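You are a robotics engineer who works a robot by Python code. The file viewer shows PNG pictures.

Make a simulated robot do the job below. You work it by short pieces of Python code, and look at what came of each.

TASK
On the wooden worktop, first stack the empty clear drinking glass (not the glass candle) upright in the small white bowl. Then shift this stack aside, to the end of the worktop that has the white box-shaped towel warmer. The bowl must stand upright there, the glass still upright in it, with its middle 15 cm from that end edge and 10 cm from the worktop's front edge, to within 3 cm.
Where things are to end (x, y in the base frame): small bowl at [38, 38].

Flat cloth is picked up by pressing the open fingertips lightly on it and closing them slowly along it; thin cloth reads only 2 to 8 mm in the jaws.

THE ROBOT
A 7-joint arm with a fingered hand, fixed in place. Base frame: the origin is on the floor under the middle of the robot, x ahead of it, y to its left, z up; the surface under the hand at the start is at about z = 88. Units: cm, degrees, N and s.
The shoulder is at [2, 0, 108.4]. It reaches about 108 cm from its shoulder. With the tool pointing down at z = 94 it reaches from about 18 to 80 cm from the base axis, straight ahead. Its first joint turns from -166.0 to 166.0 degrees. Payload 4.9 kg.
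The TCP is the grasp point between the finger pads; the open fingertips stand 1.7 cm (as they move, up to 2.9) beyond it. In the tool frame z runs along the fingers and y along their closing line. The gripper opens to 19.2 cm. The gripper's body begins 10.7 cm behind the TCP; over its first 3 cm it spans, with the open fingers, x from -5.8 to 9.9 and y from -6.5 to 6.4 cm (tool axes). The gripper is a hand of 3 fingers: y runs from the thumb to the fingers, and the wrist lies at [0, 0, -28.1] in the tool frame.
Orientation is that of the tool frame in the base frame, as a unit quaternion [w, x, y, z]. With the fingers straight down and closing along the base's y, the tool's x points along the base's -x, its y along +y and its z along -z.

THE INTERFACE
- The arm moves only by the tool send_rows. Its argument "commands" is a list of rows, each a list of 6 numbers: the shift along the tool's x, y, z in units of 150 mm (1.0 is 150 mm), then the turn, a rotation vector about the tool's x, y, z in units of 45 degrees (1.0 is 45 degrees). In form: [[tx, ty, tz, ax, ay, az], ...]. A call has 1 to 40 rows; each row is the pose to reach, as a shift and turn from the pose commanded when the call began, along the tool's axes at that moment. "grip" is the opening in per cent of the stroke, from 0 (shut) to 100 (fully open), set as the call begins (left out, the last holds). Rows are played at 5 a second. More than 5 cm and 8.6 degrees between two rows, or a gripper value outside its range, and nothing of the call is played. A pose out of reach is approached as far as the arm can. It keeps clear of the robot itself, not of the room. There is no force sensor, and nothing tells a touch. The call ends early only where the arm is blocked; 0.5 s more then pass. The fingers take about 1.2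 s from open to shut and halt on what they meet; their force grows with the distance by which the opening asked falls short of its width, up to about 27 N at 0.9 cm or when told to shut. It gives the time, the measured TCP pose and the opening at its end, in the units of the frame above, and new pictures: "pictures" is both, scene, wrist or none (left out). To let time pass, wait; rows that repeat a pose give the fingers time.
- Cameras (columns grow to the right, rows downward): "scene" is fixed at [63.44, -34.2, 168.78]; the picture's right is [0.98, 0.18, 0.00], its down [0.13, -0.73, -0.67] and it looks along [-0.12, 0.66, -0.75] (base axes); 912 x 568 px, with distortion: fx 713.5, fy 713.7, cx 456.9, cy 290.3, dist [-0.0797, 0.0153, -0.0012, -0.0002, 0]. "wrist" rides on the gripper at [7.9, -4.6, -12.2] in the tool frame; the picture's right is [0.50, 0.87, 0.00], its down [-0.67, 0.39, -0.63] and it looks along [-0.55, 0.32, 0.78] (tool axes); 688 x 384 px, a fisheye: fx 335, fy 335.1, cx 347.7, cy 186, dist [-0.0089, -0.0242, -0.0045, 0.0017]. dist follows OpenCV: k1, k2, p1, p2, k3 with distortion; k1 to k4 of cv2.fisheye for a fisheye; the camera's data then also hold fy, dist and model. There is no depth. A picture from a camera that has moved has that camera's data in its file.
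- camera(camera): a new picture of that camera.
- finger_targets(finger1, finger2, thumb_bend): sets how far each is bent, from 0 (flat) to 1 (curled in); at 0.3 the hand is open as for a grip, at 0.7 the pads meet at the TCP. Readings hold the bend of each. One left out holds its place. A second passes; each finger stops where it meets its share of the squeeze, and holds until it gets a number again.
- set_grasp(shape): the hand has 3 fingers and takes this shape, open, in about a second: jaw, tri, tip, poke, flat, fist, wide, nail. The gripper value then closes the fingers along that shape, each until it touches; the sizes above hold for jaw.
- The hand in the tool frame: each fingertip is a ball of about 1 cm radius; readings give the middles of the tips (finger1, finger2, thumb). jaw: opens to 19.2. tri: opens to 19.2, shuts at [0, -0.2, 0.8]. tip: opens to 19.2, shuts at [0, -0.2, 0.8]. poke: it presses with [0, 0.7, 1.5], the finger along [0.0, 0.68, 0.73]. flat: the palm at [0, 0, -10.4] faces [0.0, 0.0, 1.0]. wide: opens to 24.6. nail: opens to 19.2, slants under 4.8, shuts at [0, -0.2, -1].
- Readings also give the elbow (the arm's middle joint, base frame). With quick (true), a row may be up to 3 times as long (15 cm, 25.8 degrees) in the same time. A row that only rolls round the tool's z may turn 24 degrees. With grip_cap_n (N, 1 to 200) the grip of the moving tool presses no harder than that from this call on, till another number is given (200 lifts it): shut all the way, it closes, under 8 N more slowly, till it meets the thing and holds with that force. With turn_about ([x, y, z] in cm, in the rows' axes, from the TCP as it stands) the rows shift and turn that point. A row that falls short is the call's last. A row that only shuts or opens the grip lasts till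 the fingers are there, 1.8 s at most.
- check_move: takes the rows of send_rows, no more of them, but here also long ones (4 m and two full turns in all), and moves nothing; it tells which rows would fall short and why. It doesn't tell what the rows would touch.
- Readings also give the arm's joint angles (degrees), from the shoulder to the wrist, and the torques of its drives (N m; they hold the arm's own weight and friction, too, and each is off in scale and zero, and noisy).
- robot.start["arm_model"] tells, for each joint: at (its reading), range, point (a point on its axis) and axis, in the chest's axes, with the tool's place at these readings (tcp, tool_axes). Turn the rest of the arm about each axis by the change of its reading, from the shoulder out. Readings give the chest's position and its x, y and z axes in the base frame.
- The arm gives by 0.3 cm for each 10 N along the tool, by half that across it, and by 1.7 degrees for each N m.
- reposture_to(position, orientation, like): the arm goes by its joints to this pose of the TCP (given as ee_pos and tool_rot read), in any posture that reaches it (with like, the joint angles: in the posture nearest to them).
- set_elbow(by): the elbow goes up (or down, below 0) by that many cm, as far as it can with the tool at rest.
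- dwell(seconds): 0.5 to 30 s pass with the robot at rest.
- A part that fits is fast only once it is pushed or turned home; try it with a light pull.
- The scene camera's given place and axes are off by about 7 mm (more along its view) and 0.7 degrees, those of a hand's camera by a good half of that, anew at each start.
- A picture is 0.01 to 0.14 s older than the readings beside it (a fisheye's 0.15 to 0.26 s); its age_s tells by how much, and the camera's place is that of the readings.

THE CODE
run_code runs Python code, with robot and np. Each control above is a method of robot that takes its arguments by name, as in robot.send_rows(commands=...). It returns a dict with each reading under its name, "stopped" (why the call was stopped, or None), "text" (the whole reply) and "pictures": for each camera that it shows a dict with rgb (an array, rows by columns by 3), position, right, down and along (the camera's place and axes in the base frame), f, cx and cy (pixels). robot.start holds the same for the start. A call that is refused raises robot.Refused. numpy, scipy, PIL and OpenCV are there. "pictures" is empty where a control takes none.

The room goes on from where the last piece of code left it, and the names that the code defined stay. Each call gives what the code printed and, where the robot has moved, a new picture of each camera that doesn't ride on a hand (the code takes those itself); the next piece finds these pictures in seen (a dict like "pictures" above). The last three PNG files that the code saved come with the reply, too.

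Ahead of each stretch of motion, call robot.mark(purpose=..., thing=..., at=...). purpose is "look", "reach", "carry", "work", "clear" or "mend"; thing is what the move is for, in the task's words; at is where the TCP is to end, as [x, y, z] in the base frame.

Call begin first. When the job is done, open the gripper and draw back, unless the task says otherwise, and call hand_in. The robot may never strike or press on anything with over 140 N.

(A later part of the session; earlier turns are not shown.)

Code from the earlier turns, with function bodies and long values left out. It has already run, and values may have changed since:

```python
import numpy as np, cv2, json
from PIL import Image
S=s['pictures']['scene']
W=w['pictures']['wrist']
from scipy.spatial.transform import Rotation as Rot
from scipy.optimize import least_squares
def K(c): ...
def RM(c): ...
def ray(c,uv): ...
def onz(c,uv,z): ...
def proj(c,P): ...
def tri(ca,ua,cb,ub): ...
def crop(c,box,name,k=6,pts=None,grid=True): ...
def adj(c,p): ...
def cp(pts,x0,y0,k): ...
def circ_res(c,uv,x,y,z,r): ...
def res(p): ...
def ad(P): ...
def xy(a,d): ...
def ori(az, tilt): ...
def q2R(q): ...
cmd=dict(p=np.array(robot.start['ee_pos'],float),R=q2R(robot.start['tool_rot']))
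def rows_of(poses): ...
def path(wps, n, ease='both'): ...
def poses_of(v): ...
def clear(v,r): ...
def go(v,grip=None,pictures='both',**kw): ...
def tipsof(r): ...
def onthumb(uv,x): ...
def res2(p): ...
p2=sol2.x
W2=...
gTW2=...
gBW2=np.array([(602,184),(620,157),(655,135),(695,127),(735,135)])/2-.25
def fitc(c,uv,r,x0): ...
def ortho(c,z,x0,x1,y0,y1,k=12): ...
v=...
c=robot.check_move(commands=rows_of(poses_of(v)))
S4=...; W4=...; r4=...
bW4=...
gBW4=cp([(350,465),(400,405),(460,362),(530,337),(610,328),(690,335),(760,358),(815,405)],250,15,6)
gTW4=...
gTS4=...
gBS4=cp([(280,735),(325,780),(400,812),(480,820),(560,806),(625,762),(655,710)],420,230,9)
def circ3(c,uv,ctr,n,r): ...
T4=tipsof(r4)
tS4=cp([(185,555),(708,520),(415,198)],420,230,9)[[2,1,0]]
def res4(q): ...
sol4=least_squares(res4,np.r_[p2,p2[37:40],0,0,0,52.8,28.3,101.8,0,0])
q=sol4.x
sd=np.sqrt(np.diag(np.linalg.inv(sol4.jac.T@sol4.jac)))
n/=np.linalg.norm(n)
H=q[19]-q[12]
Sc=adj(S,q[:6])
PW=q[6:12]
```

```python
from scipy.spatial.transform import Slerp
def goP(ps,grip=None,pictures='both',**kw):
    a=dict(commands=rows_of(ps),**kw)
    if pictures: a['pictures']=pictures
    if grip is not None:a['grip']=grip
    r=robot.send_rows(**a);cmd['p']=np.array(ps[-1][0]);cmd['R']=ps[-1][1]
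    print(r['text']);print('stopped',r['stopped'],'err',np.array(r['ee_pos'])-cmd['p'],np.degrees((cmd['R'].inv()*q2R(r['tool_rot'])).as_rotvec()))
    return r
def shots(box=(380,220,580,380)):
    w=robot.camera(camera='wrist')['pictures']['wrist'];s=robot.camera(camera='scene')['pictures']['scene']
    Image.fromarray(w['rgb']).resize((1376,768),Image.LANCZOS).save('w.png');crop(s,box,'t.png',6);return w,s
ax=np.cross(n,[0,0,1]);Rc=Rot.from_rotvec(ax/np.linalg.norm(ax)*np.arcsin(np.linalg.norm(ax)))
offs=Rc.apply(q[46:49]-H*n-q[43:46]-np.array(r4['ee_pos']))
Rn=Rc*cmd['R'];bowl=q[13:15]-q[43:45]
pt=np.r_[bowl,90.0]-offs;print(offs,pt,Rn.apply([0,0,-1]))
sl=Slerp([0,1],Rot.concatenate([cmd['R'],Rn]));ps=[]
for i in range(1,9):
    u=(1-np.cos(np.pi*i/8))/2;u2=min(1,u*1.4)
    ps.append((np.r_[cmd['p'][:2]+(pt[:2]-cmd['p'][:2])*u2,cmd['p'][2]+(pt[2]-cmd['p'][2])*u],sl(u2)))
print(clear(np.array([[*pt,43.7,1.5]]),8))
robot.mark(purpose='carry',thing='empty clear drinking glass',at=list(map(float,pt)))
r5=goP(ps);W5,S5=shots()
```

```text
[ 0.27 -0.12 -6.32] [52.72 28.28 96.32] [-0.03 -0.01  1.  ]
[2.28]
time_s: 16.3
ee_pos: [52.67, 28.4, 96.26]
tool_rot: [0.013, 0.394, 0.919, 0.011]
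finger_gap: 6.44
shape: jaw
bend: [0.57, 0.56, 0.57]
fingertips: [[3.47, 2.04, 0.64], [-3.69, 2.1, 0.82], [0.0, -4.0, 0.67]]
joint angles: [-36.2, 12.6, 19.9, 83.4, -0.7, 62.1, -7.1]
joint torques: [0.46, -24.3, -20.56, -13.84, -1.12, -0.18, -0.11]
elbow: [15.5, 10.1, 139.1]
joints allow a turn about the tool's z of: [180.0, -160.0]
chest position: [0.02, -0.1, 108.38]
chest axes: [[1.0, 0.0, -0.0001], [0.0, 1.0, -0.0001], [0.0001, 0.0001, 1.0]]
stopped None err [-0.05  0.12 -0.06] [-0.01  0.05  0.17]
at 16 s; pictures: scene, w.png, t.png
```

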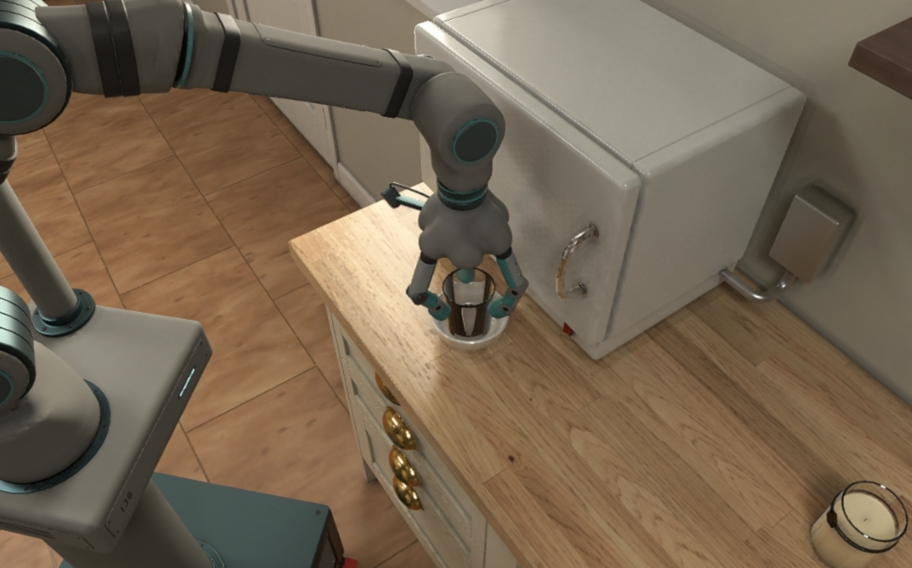

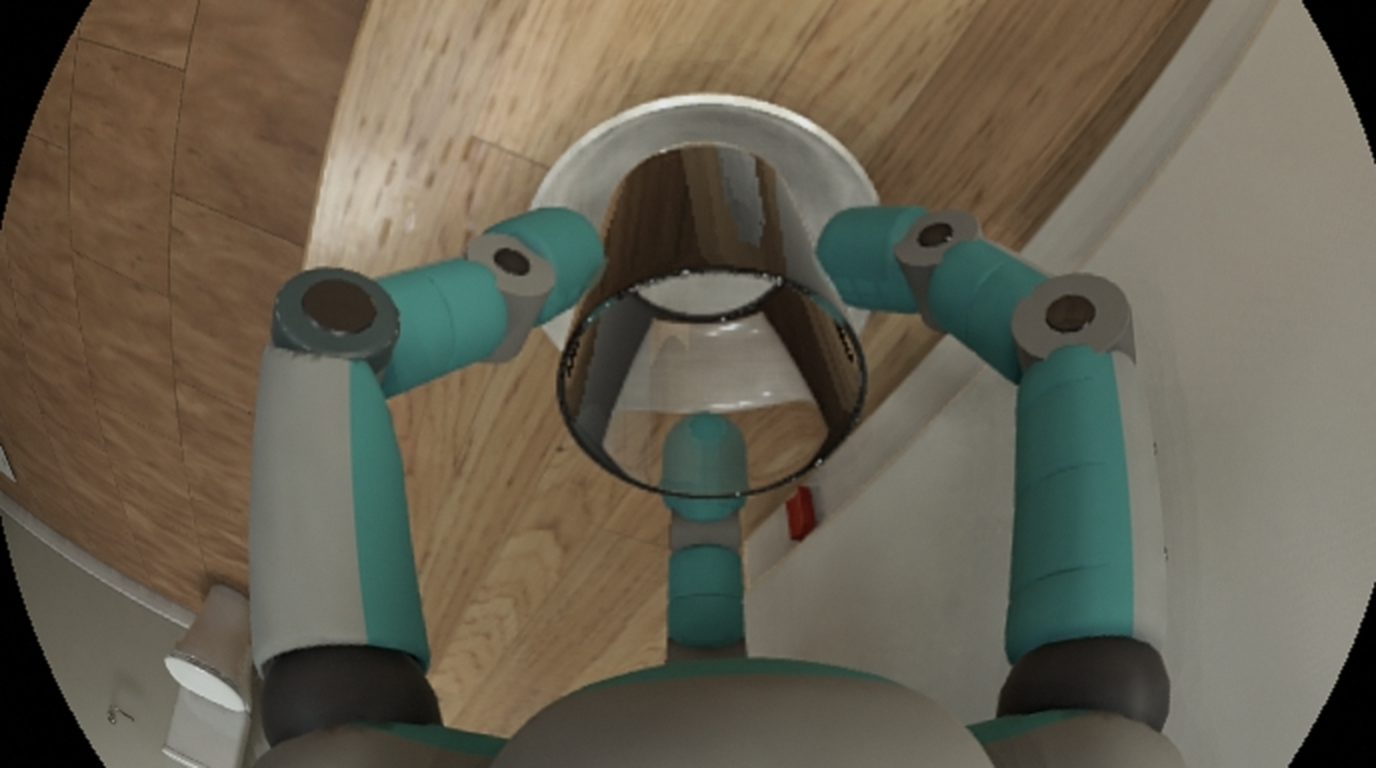

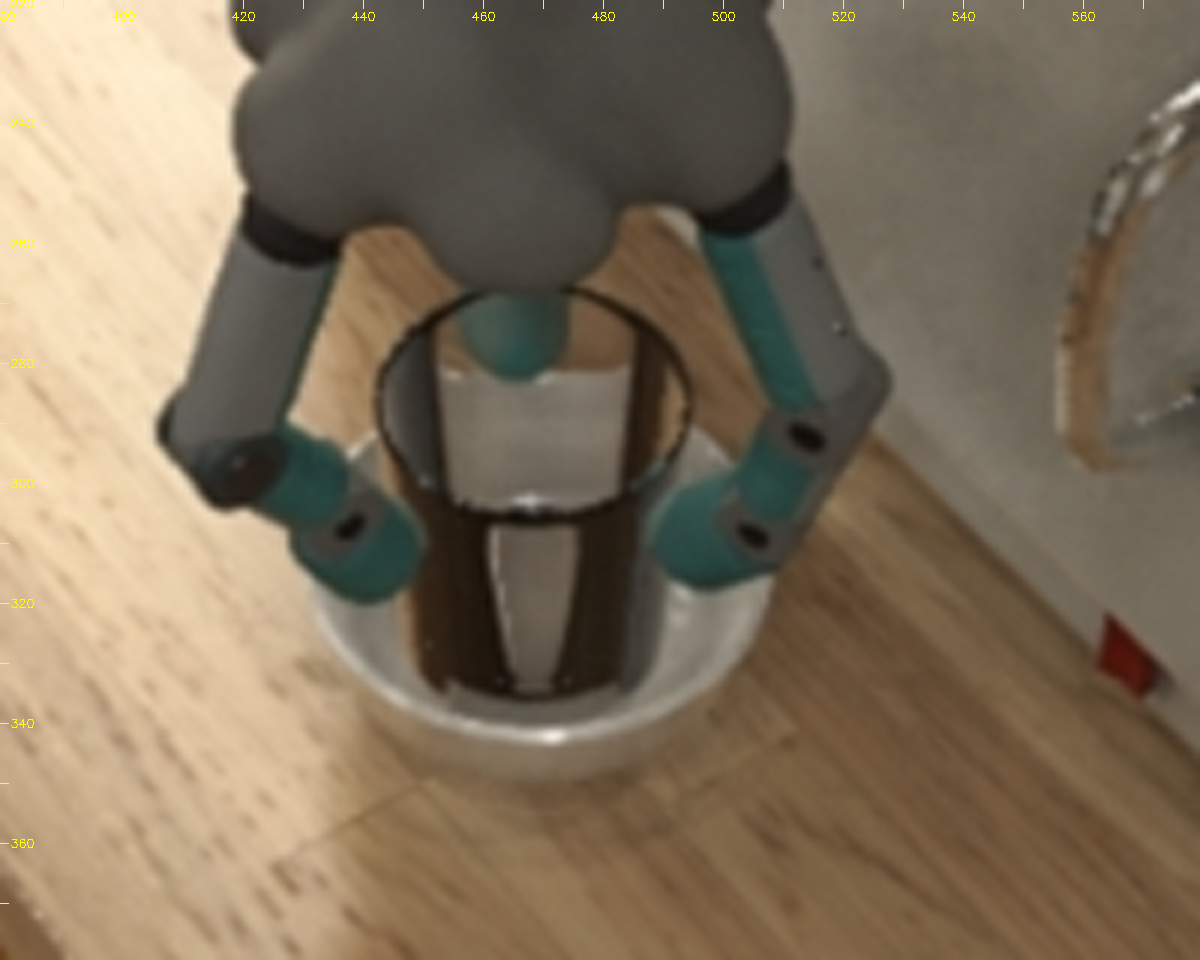

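```python
p_0=cmd['p'].copy();dlt=np.array([.12,.08,-1.0])
robot.mark(purpose='carry',thing='empty clear drinking glass',at=list(map(float,p_0+dlt)))
r6=goP([(p_0+dlt*u,cmd['R']) for u in (.3,.6,.85,1)]);W6,S6=shots()
def shift(a,b,box):
    x0,y0,x1,y1=box;g=lambda c:cv2.cvtColor(c['rgb'][y0:y1,x0:x1],cv2.COLOR_RGB2GRAY).astype(np.float32)
    M=np.eye(2,3,dtype=np.float32);cv2.findTransformECC(g(a),g(b),M,cv2.MOTION_TRANSLATION);return M[:,2]
print('glass rim in wrist',shift(W5,W6,(285,215,330,250)),shift(W5,W6,(380,215,425,250)),shift(W5,W6,(320,125,400,150)))
```

```text
time_s: 17.3
ee_pos: [52.99, 28.32, 95.58]
tool_rot: [0.014, 0.394, 0.919, 0.012]
finger_gap: 6.44
shape: jaw
bend: [0.57, 0.57, 0.57]
fingertips: [[3.46, 2.04, 0.65], [-3.6, 2.1, 0.68], [0.0, -4.0, 0.67]]
joint angles: [-36.1, 13.1, 20.2, 83.3, -0.7, 61.5, -7.2]
joint torques: [0.65, -20.11, -17.85, -12.13, -0.74, -0.87, -0.16]
elbow: [16.02, 10.3, 139.21]
joints allow a turn about the tool's z of: [180.0, -160.0]
chest position: [0.01, -0.11, 108.38]
chest axes: [[1.0, 0.0, 0.0], [0.0, 1.0, 0.0], [0.0, 0.0, 1.0]]
stopped None err [ 0.15 -0.04  0.26] [-0.16 -0.01  0.17]
glass rim in wrist [0.16 0.25] [-0.2  1.9] [0.21 0.28]
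at 17 s; pictures: scene, w.png, t.png
```

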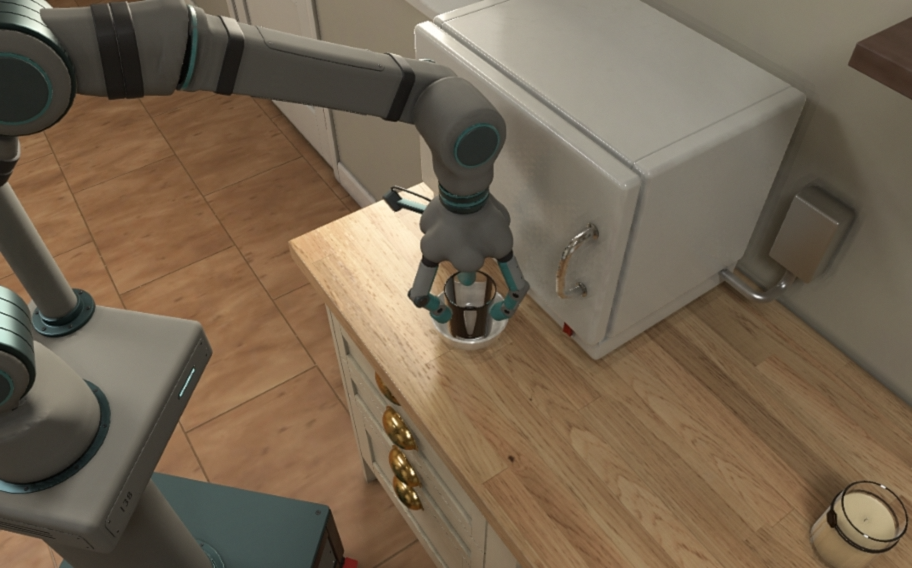

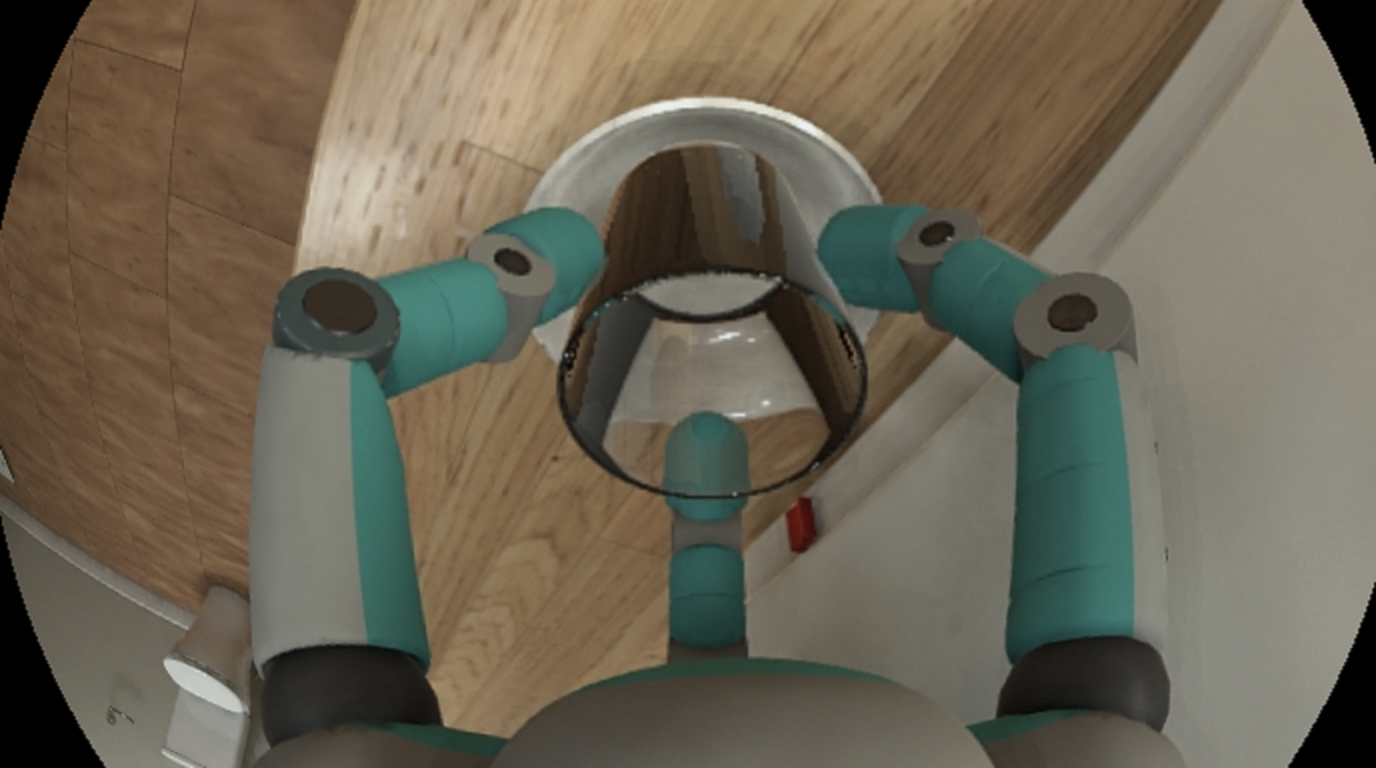

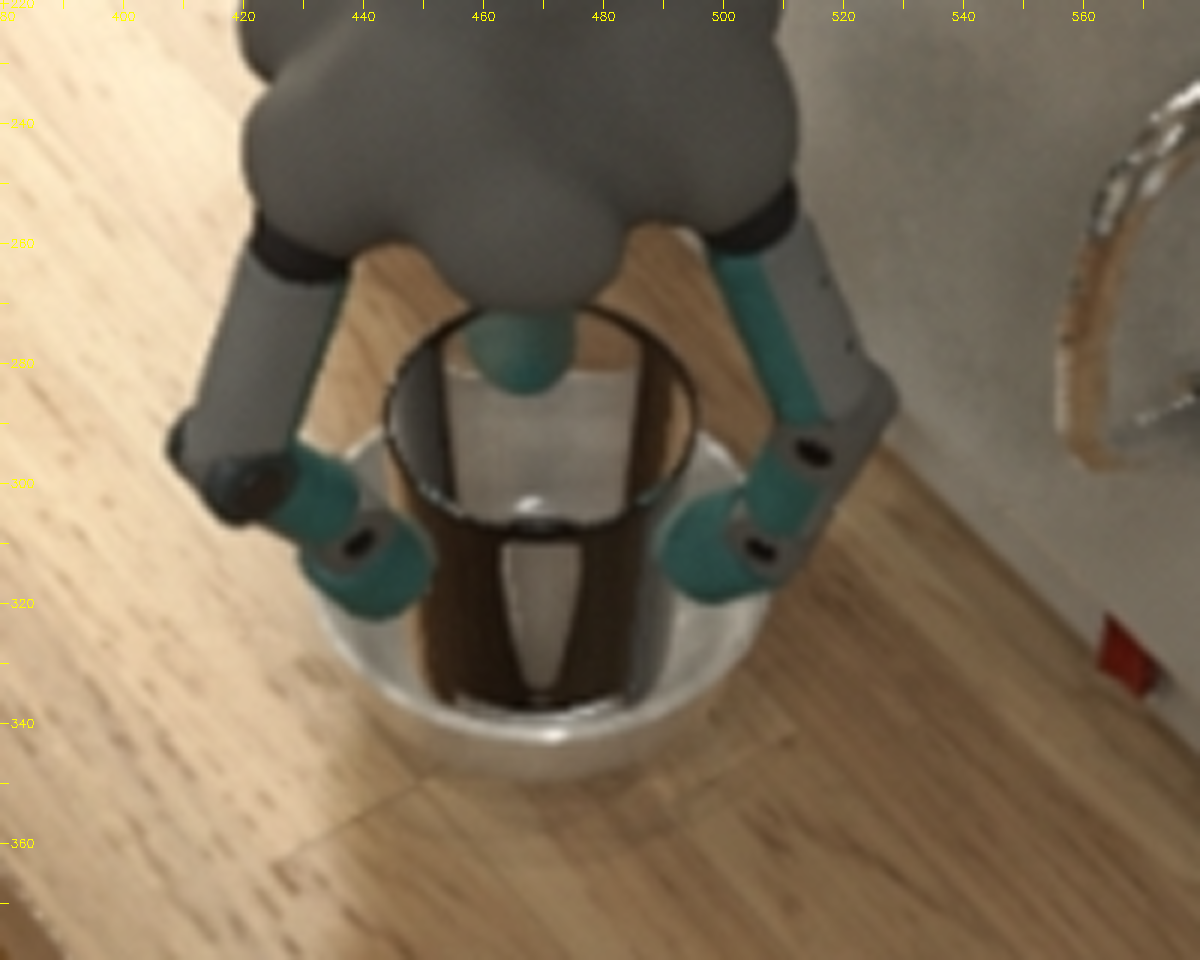

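```python
p_1=cmd['p']+[0.05,0,.25]
robot.mark(purpose='clear',thing='empty clear drinking glass',at=list(map(float,p_1)))
r7=goP([(p_1,cmd['R'])]*3,grip=73);W7,S7=shots()
```

```text
time_s: 18.4
ee_pos: [52.84, 28.34, 95.53]
tool_rot: [0.013, 0.394, 0.919, 0.011]
finger_gap: 13.24
shape: jaw
bend: [0.42, 0.42, 0.43]
fingertips: [[6.63, 3.83, 0.79], [-6.75, 3.99, 0.84], [0.0, -7.81, 0.85]]
joint angles: [-36.1, 13.2, 20.2, 83.2, -0.7, 61.5, -7.2]
joint torques: [0.51, -23.32, -19.93, -12.77, -1.03, -0.08, -0.11]
elbow: [16.28, 10.38, 138.83]
joints allow a turn about the tool's z of: [180.0, -160.0]
chest position: [0.02, -0.1, 108.38]
chest axes: [[1.0, 0.0, -0.0001], [0.0, 1.0, -0.0001], [0.0001, 0.0001, 1.0]]
stopped None err [-0.05 -0.02 -0.04] [-0.01  0.05  0.17]
at 18 s; pictures: scene, w.png, t.png
```

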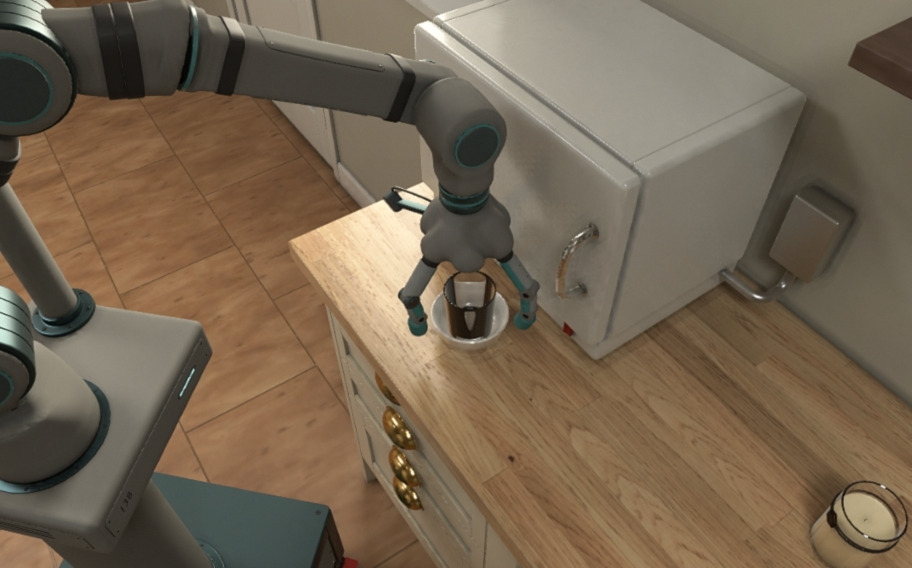

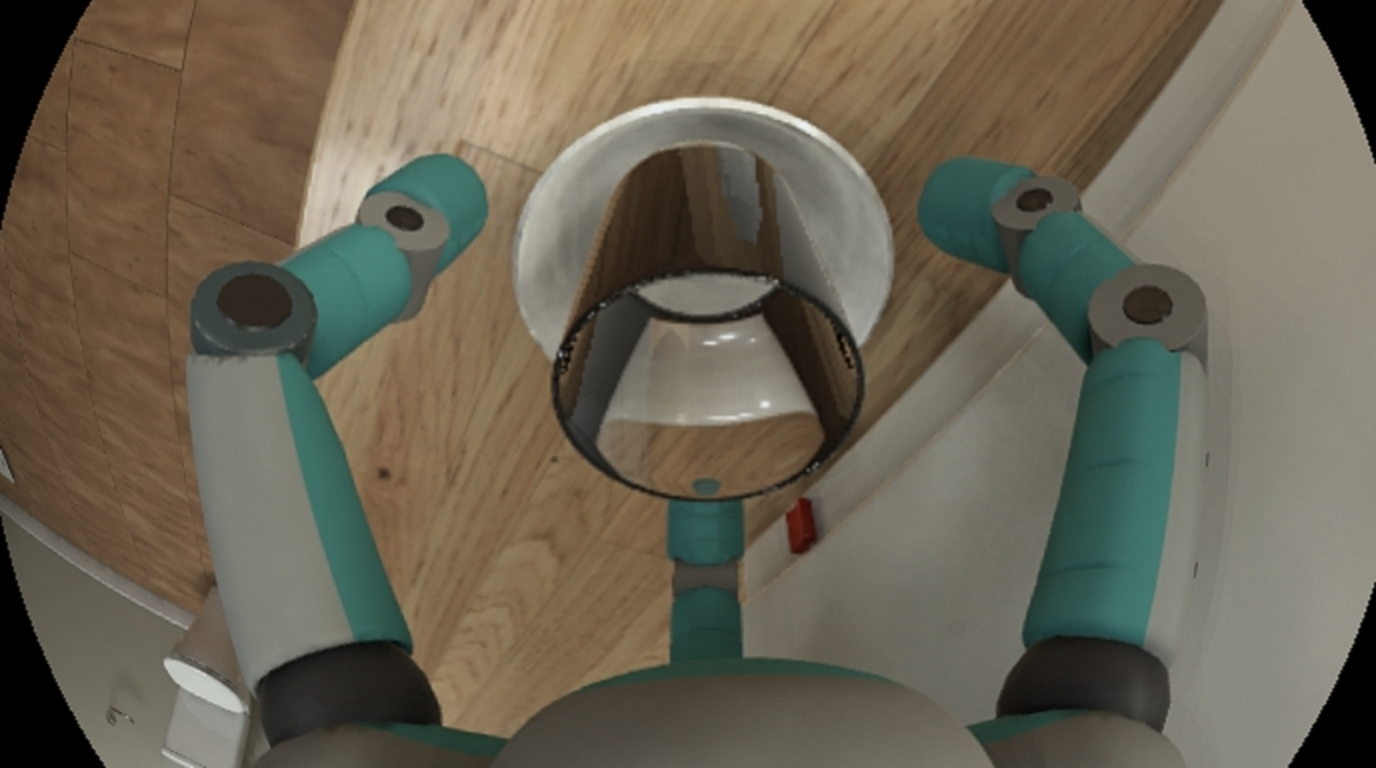

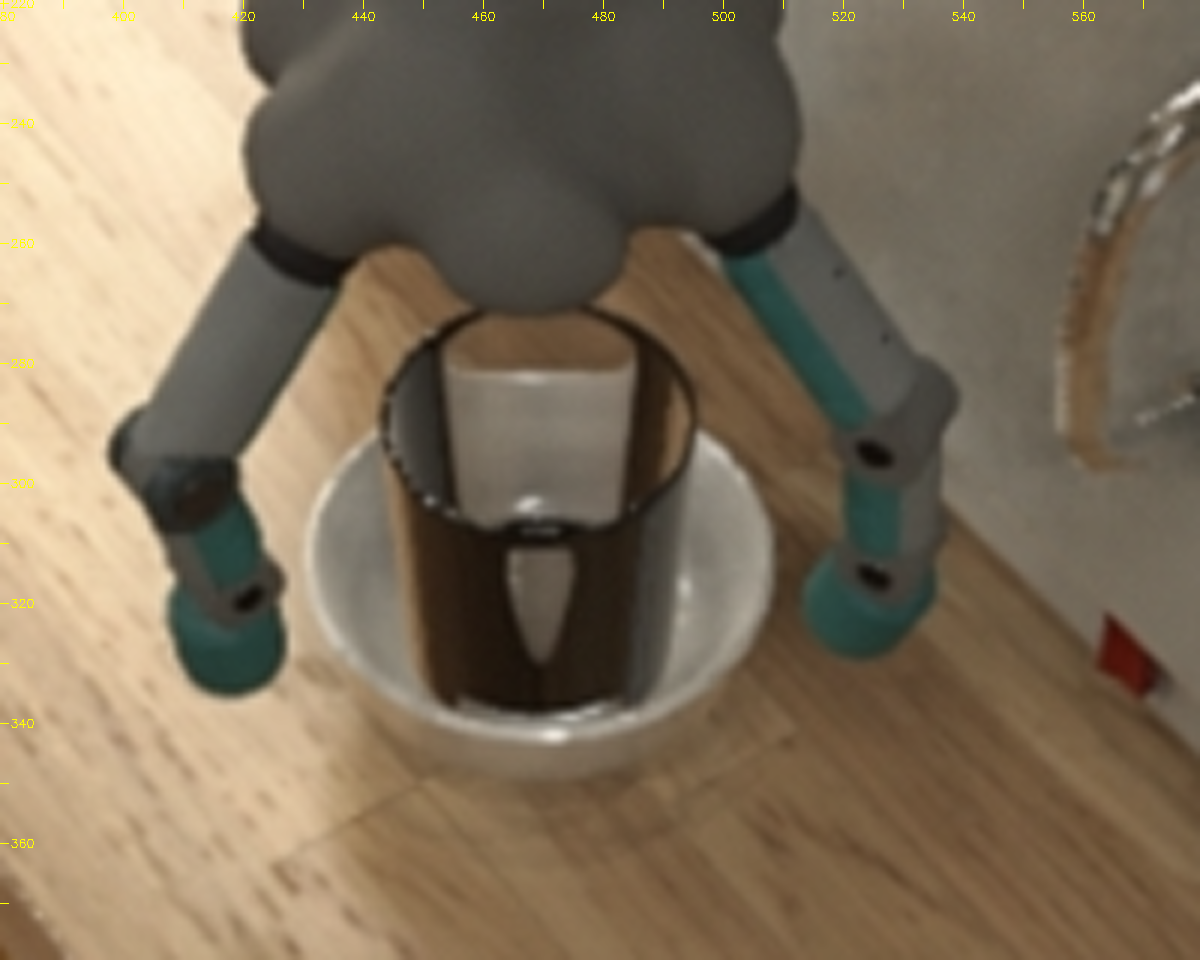

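```python
bW7=np.array([(545,350),(520,305),(513,255),(527,200),(565,148),(625,112),(700,97),(775,108),(835,143),(878,192),(894,250),(887,300),(868,342)])/2-.25
bb=fitc(adj(W7,PW),bW7,5.45,[53,28,92.4]);print('bowl',bb)
pt=np.array([52.97,28.2,92.05]);Rn=ori(43.7,0)
sl=Slerp([0,1],Rot.concatenate([cmd['R'],Rn]));ps=[]
for i in range(1,7):
    u=(1-np.cos(np.pi*i/6))/2;ps.append((cmd['p']+(pt-cmd['p'])*u,sl(u)))
print(clear(np.array([[*pt,43.7,0]]),8.3))
if np.linalg.norm(bb[:2]-pt[:2])<.5:
    robot.mark(purpose='reach',thing='small white bowl',at=list(map(float,pt)))
    r8=goP(ps);W8,S8=shots()
```

```text
bowl [53.04 28.23 92.07]
[2.04]
time_s: 20.0
ee_pos: [52.87, 28.26, 91.91]
tool_rot: [0.0, 0.393, 0.92, 0.001]
finger_gap: 14.02
shape: jaw
bend: [0.41, 0.41, 0.41]
fingertips: [[6.87, 3.91, 0.78], [-6.91, 4.01, 0.84], [0.11, -8.02, 0.88]]
joint angles: [-35.7, 16.2, 21.4, 82.4, 0.0, 59.9, -8.0]
joint torques: [0.61, -23.95, -20.01, -12.5, -0.95, -0.13, -0.16]
elbow: [17.66, 10.87, 137.8]
joints allow a turn about the tool's z of: [180.0, -160.0]
chest position: [0.02, -0.1, 108.38]
chest axes: [[1.0, 0.0, -0.0001], [0.0, 1.0, -0.0001], [0.0001, 0.0001, 1.0]]
stopped None err [-0.1   0.06 -0.14] [-0.11  0.05 -0.04]
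at 20 s; pictures: scene, w.png, t.png
```

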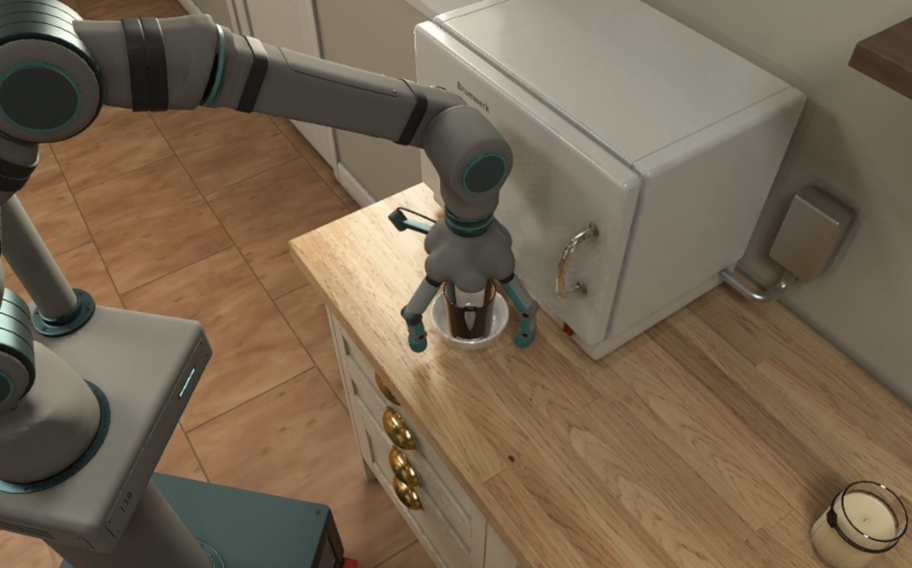

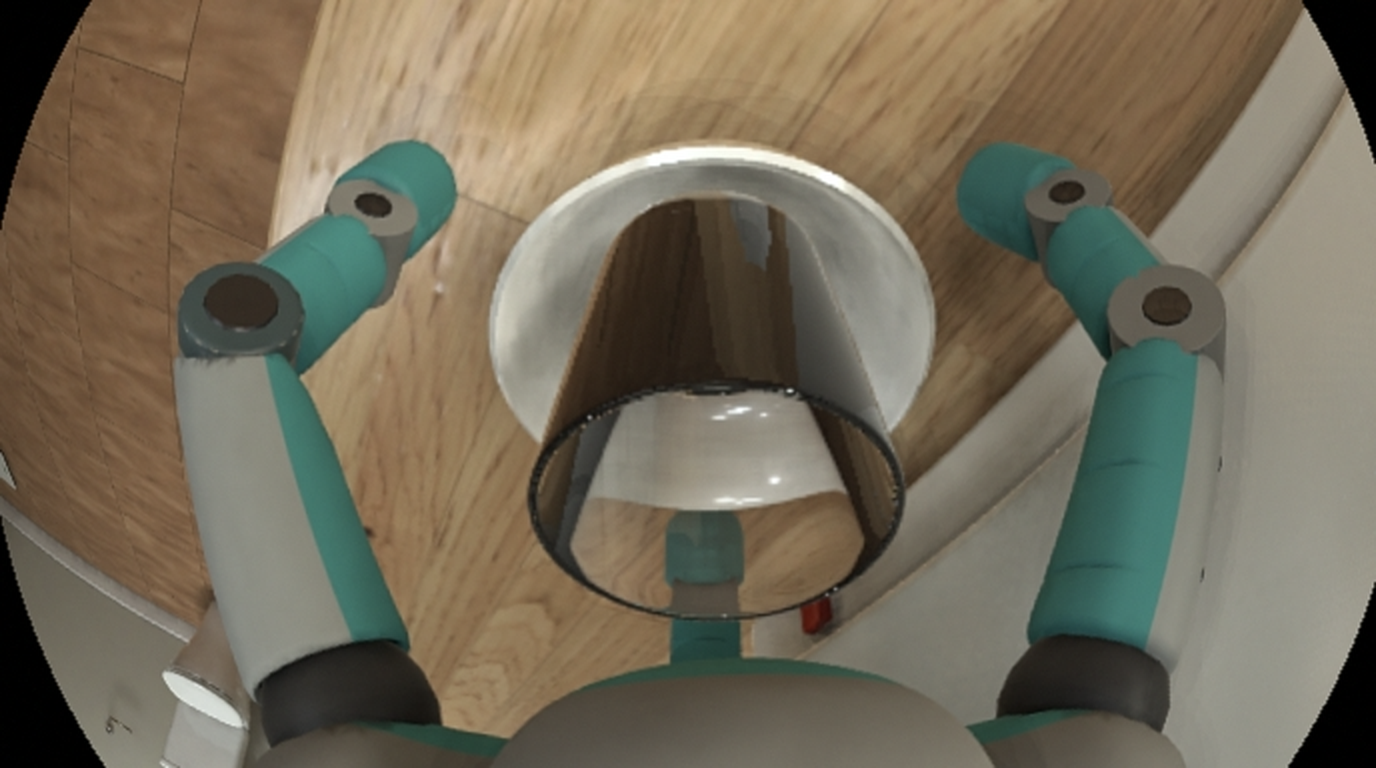

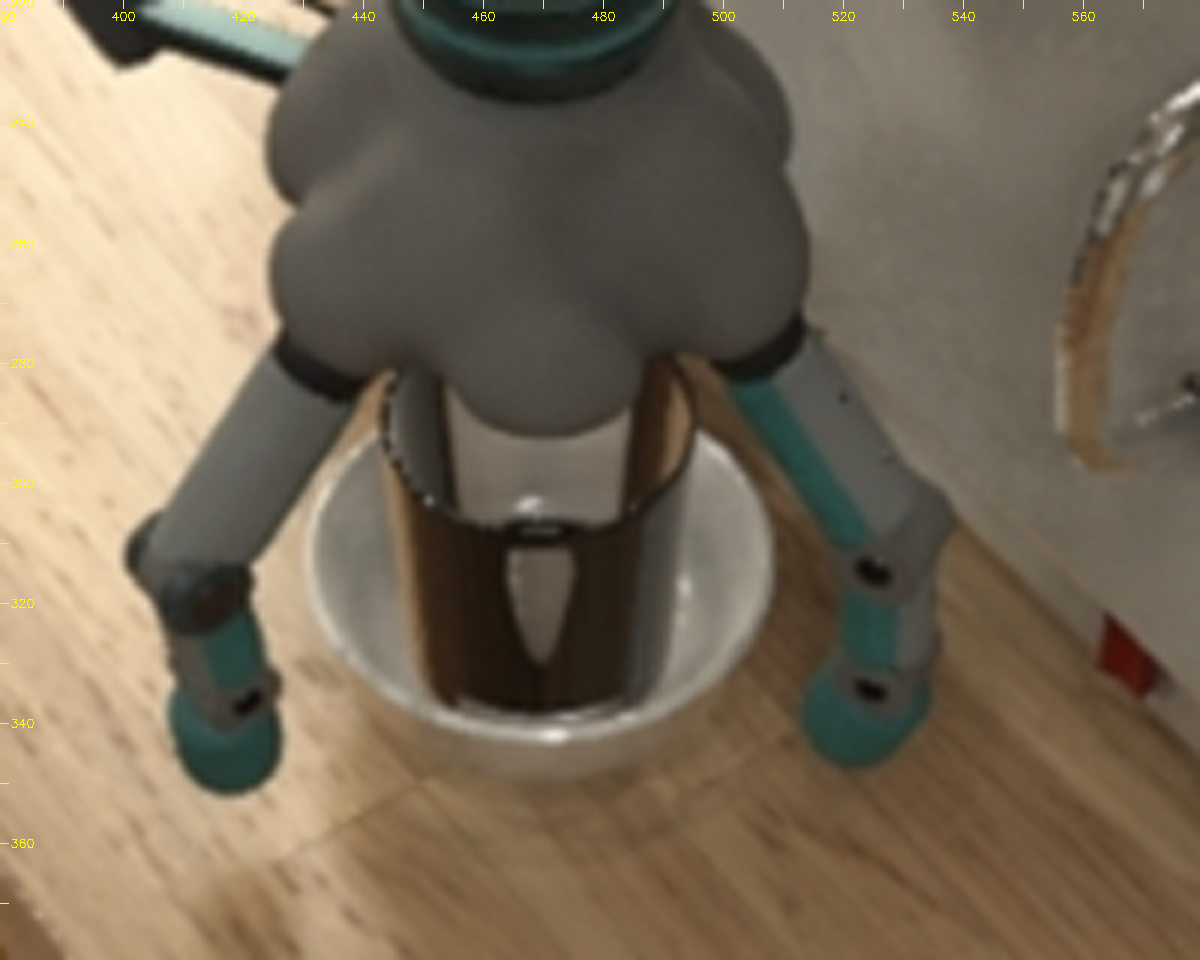

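```python
robot.mark(purpose='reach',thing='small white bowl',at=list(map(float,cmd['p'])))
r9=goP([(cmd['p'],cmd['R'])],grip=0,grip_cap_n=7.5);W9,S9=shots()
# end edge and front edge from the first wrist picture
Wc=adj(W,PW)
for z in (88.0,88.4):
    print(z,'end',ad(onz(Wc,np.array([(1060,5),(1063,60),(1066,110),(1065,240)])/2,z)),'front',ad(onz(Wc,np.array([(425,2),(300,68),(150,168),(60,250)])/2,z)))
```

```text
time_s: 22.7
ee_pos: [52.86, 28.27, 91.87]
tool_rot: [0.0, 0.393, 0.92, 0.001]
finger_gap: 9.57
shape: jaw
bend: [0.5, 0.5, 0.5]
fingertips: [[5.08, 2.87, 0.73], [-5.09, 2.87, 0.72], [0.05, -5.72, 0.82]]
joint angles: [-35.7, 16.2, 21.4, 82.4, 0.1, 59.8, -8.0]
joint torques: [0.88, -24.21, -20.94, -13.45, -1.12, 0.01, -0.09]
elbow: [17.66, 10.87, 137.8]
joints allow a turn about the tool's z of: [180.0, -160.0]
chest position: [0.02, -0.1, 108.38]
chest axes: [[1.0, 0.0, -0.0001], [0.0, 1.0, -0.0001], [0.0001, 0.0001, 1.0]]
stopped None err [-0.11  0.07 -0.18] [-0.11  0.05 -0.04]
88.0 end [[-1.31  8.89]
 [-1.27 12.89]
 [-1.4  16.64]
 [-1.62 27.39]] front [[38.68  0.42]
 [49.33  0.82]
 [68.48  1.21]
 [89.59  1.93]]
88.4 end [[-1.1   8.81]
 [-1.05 12.77]
 [-1.18 16.49]
 [-1.4  27.13]] front [[38.51  0.42]
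 [49.07  0.82]
 [68.03  1.21]
 [88.93  1.92]]
at 23 s; pictures: scene, w.png, t.png
```

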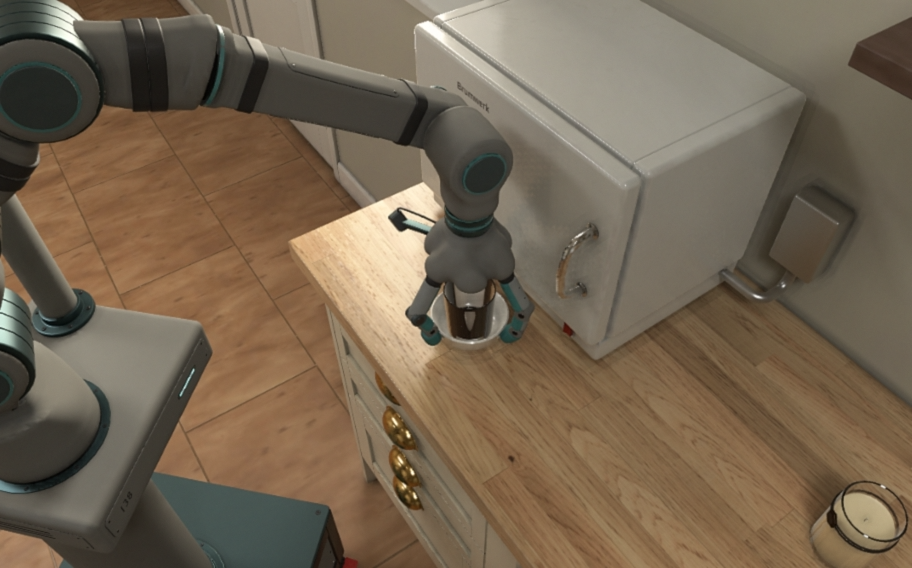

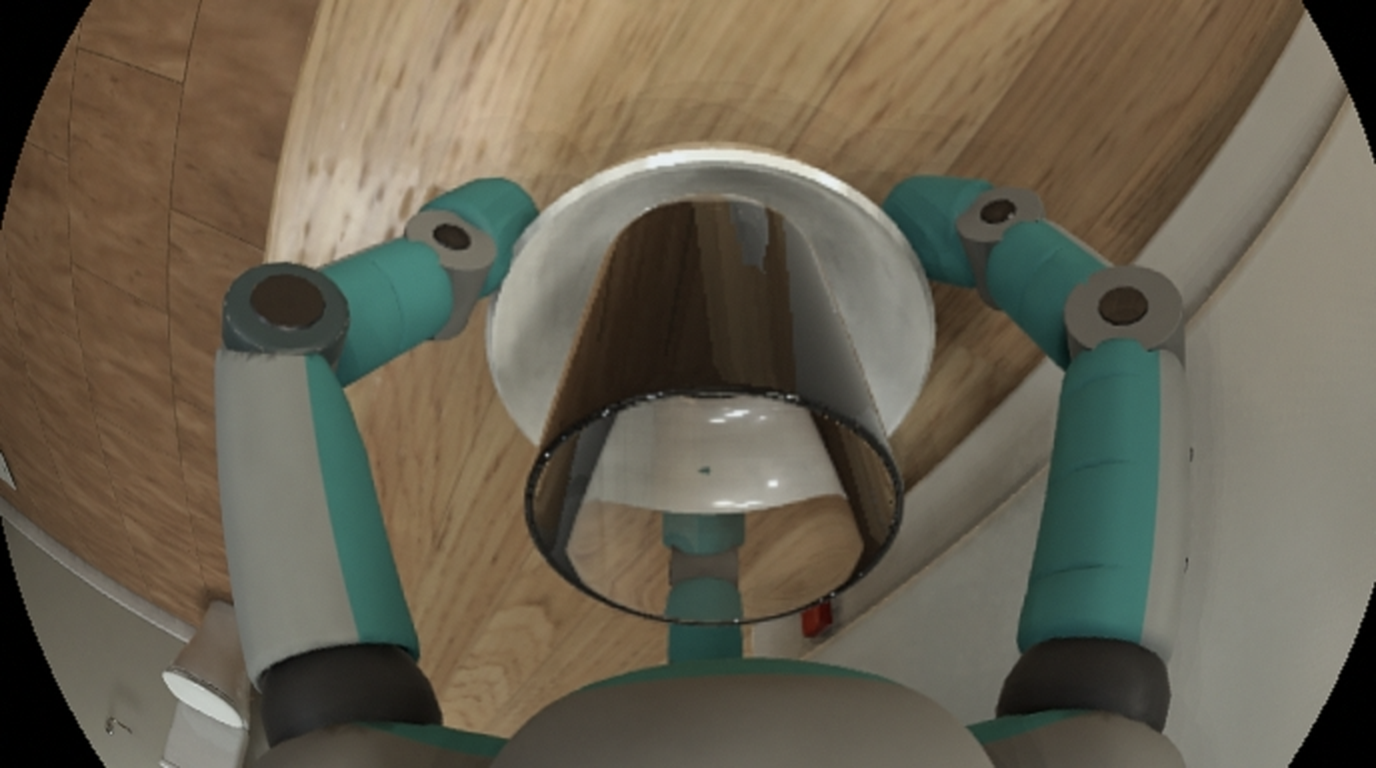

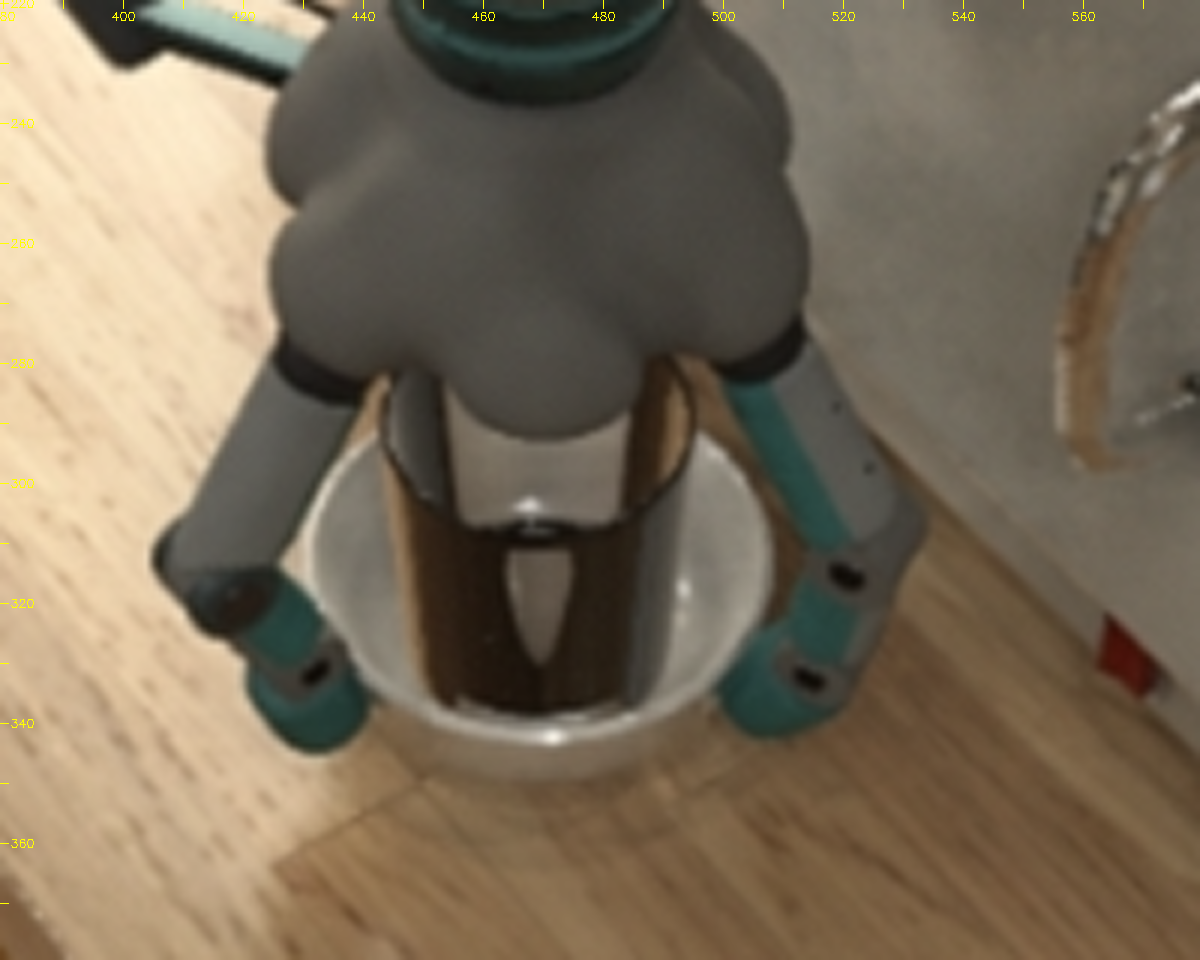

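```python
s0=cmd['p'].copy();e0=np.array([38.4,37.8,92.7]);ps=[]
N=20
for i in range(1,N+1):
    t=i/N
    th=np.clip((t-.12)/.83,0,1);uh=th**3*(10-15*th+6*th**2)
    up=(1-np.cos(np.pi*min(1,t/.3)))/2;dn=(1-np.cos(np.pi*np.clip((t-.7)/.3,0,1)))/2
    z=s0[2]+2.2*up+(e0[2]-s0[2]-2.2)*dn
    ps.append((np.r_[s0[:2]+(e0[:2]-s0[:2])*uh,z],cmd['R']))
print(np.array([p_[0] for p_ in ps]));print(ad(e0))
c=robot.check_move(commands=rows_of(ps));print(c['text'])
if 'every row is in reach' in c['text']:
    robot.mark(purpose='carry',thing='small white bowl with the glass in it',at=list(map(float,e0)))
    r10=goP(ps,grip_cap_n=9);W10,S10=shots((290,170,490,330))
```

```text
[[52.97 28.2  92.2 ]
 [52.97 28.2  92.6 ]
 [52.96 28.2  93.15]
 [52.86 28.27 93.7 ]
 [52.53 28.49 94.1 ]
 [51.93 28.89 94.25]
 [51.02 29.49 94.25]
 [49.82 30.27 94.25]
 [48.41 31.21 94.25]
 [46.83 32.24 94.25]
 [45.19 33.33 94.25]
 [43.58 34.39 94.25]
 [42.09 35.37 94.25]
 [40.8  36.22 94.25]
 [39.77 36.9  94.15]
 [39.04 37.38 93.86]
 [38.61 37.66 93.48]
 [38.43 37.78 93.09]
 [38.4  37.8  92.8 ]
 [38.4  37.8  92.7 ]]
[13.85  9.86]
every row is in reach
fingertips at the last pose, as now bent (base frame): [[37.0, 43.4, 91.9], [44.0, 36.1, 91.9], [34.2, 33.9, 91.8]]
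time_s: 26.9
ee_pos: [38.27, 37.86, 92.65]
tool_rot: [-0.001, 0.393, 0.92, -0.001]
finger_gap: 9.52
shape: jaw
bend: [0.5, 0.5, 0.5]
fingertips: [[4.81, 2.95, 0.79], [-5.08, 2.88, 0.8], [0.0, -5.57, 0.71]]
joint angles: [-53.6, 6.2, 23.5, 92.8, 0.2, 57.6, 9.8]
joint torques: [1.07, -22.79, -20.35, -13.32, -1.04, -0.11, -0.14]
elbow: [10.36, 11.66, 140.2]
joints allow a turn about the tool's z of: [160.0, -180.0]
chest position: [0.02, -0.1, 108.38]
chest axes: [[1.0, 0.0, -0.0001], [0.0, 1.0, -0.0001], [0.0001, 0.0001, 1.0]]
stopped None err [-0.13  0.06 -0.05] [ 0.15  0.06 -0.04]
at 27 s; pictures: scene, w.png, t.png
```

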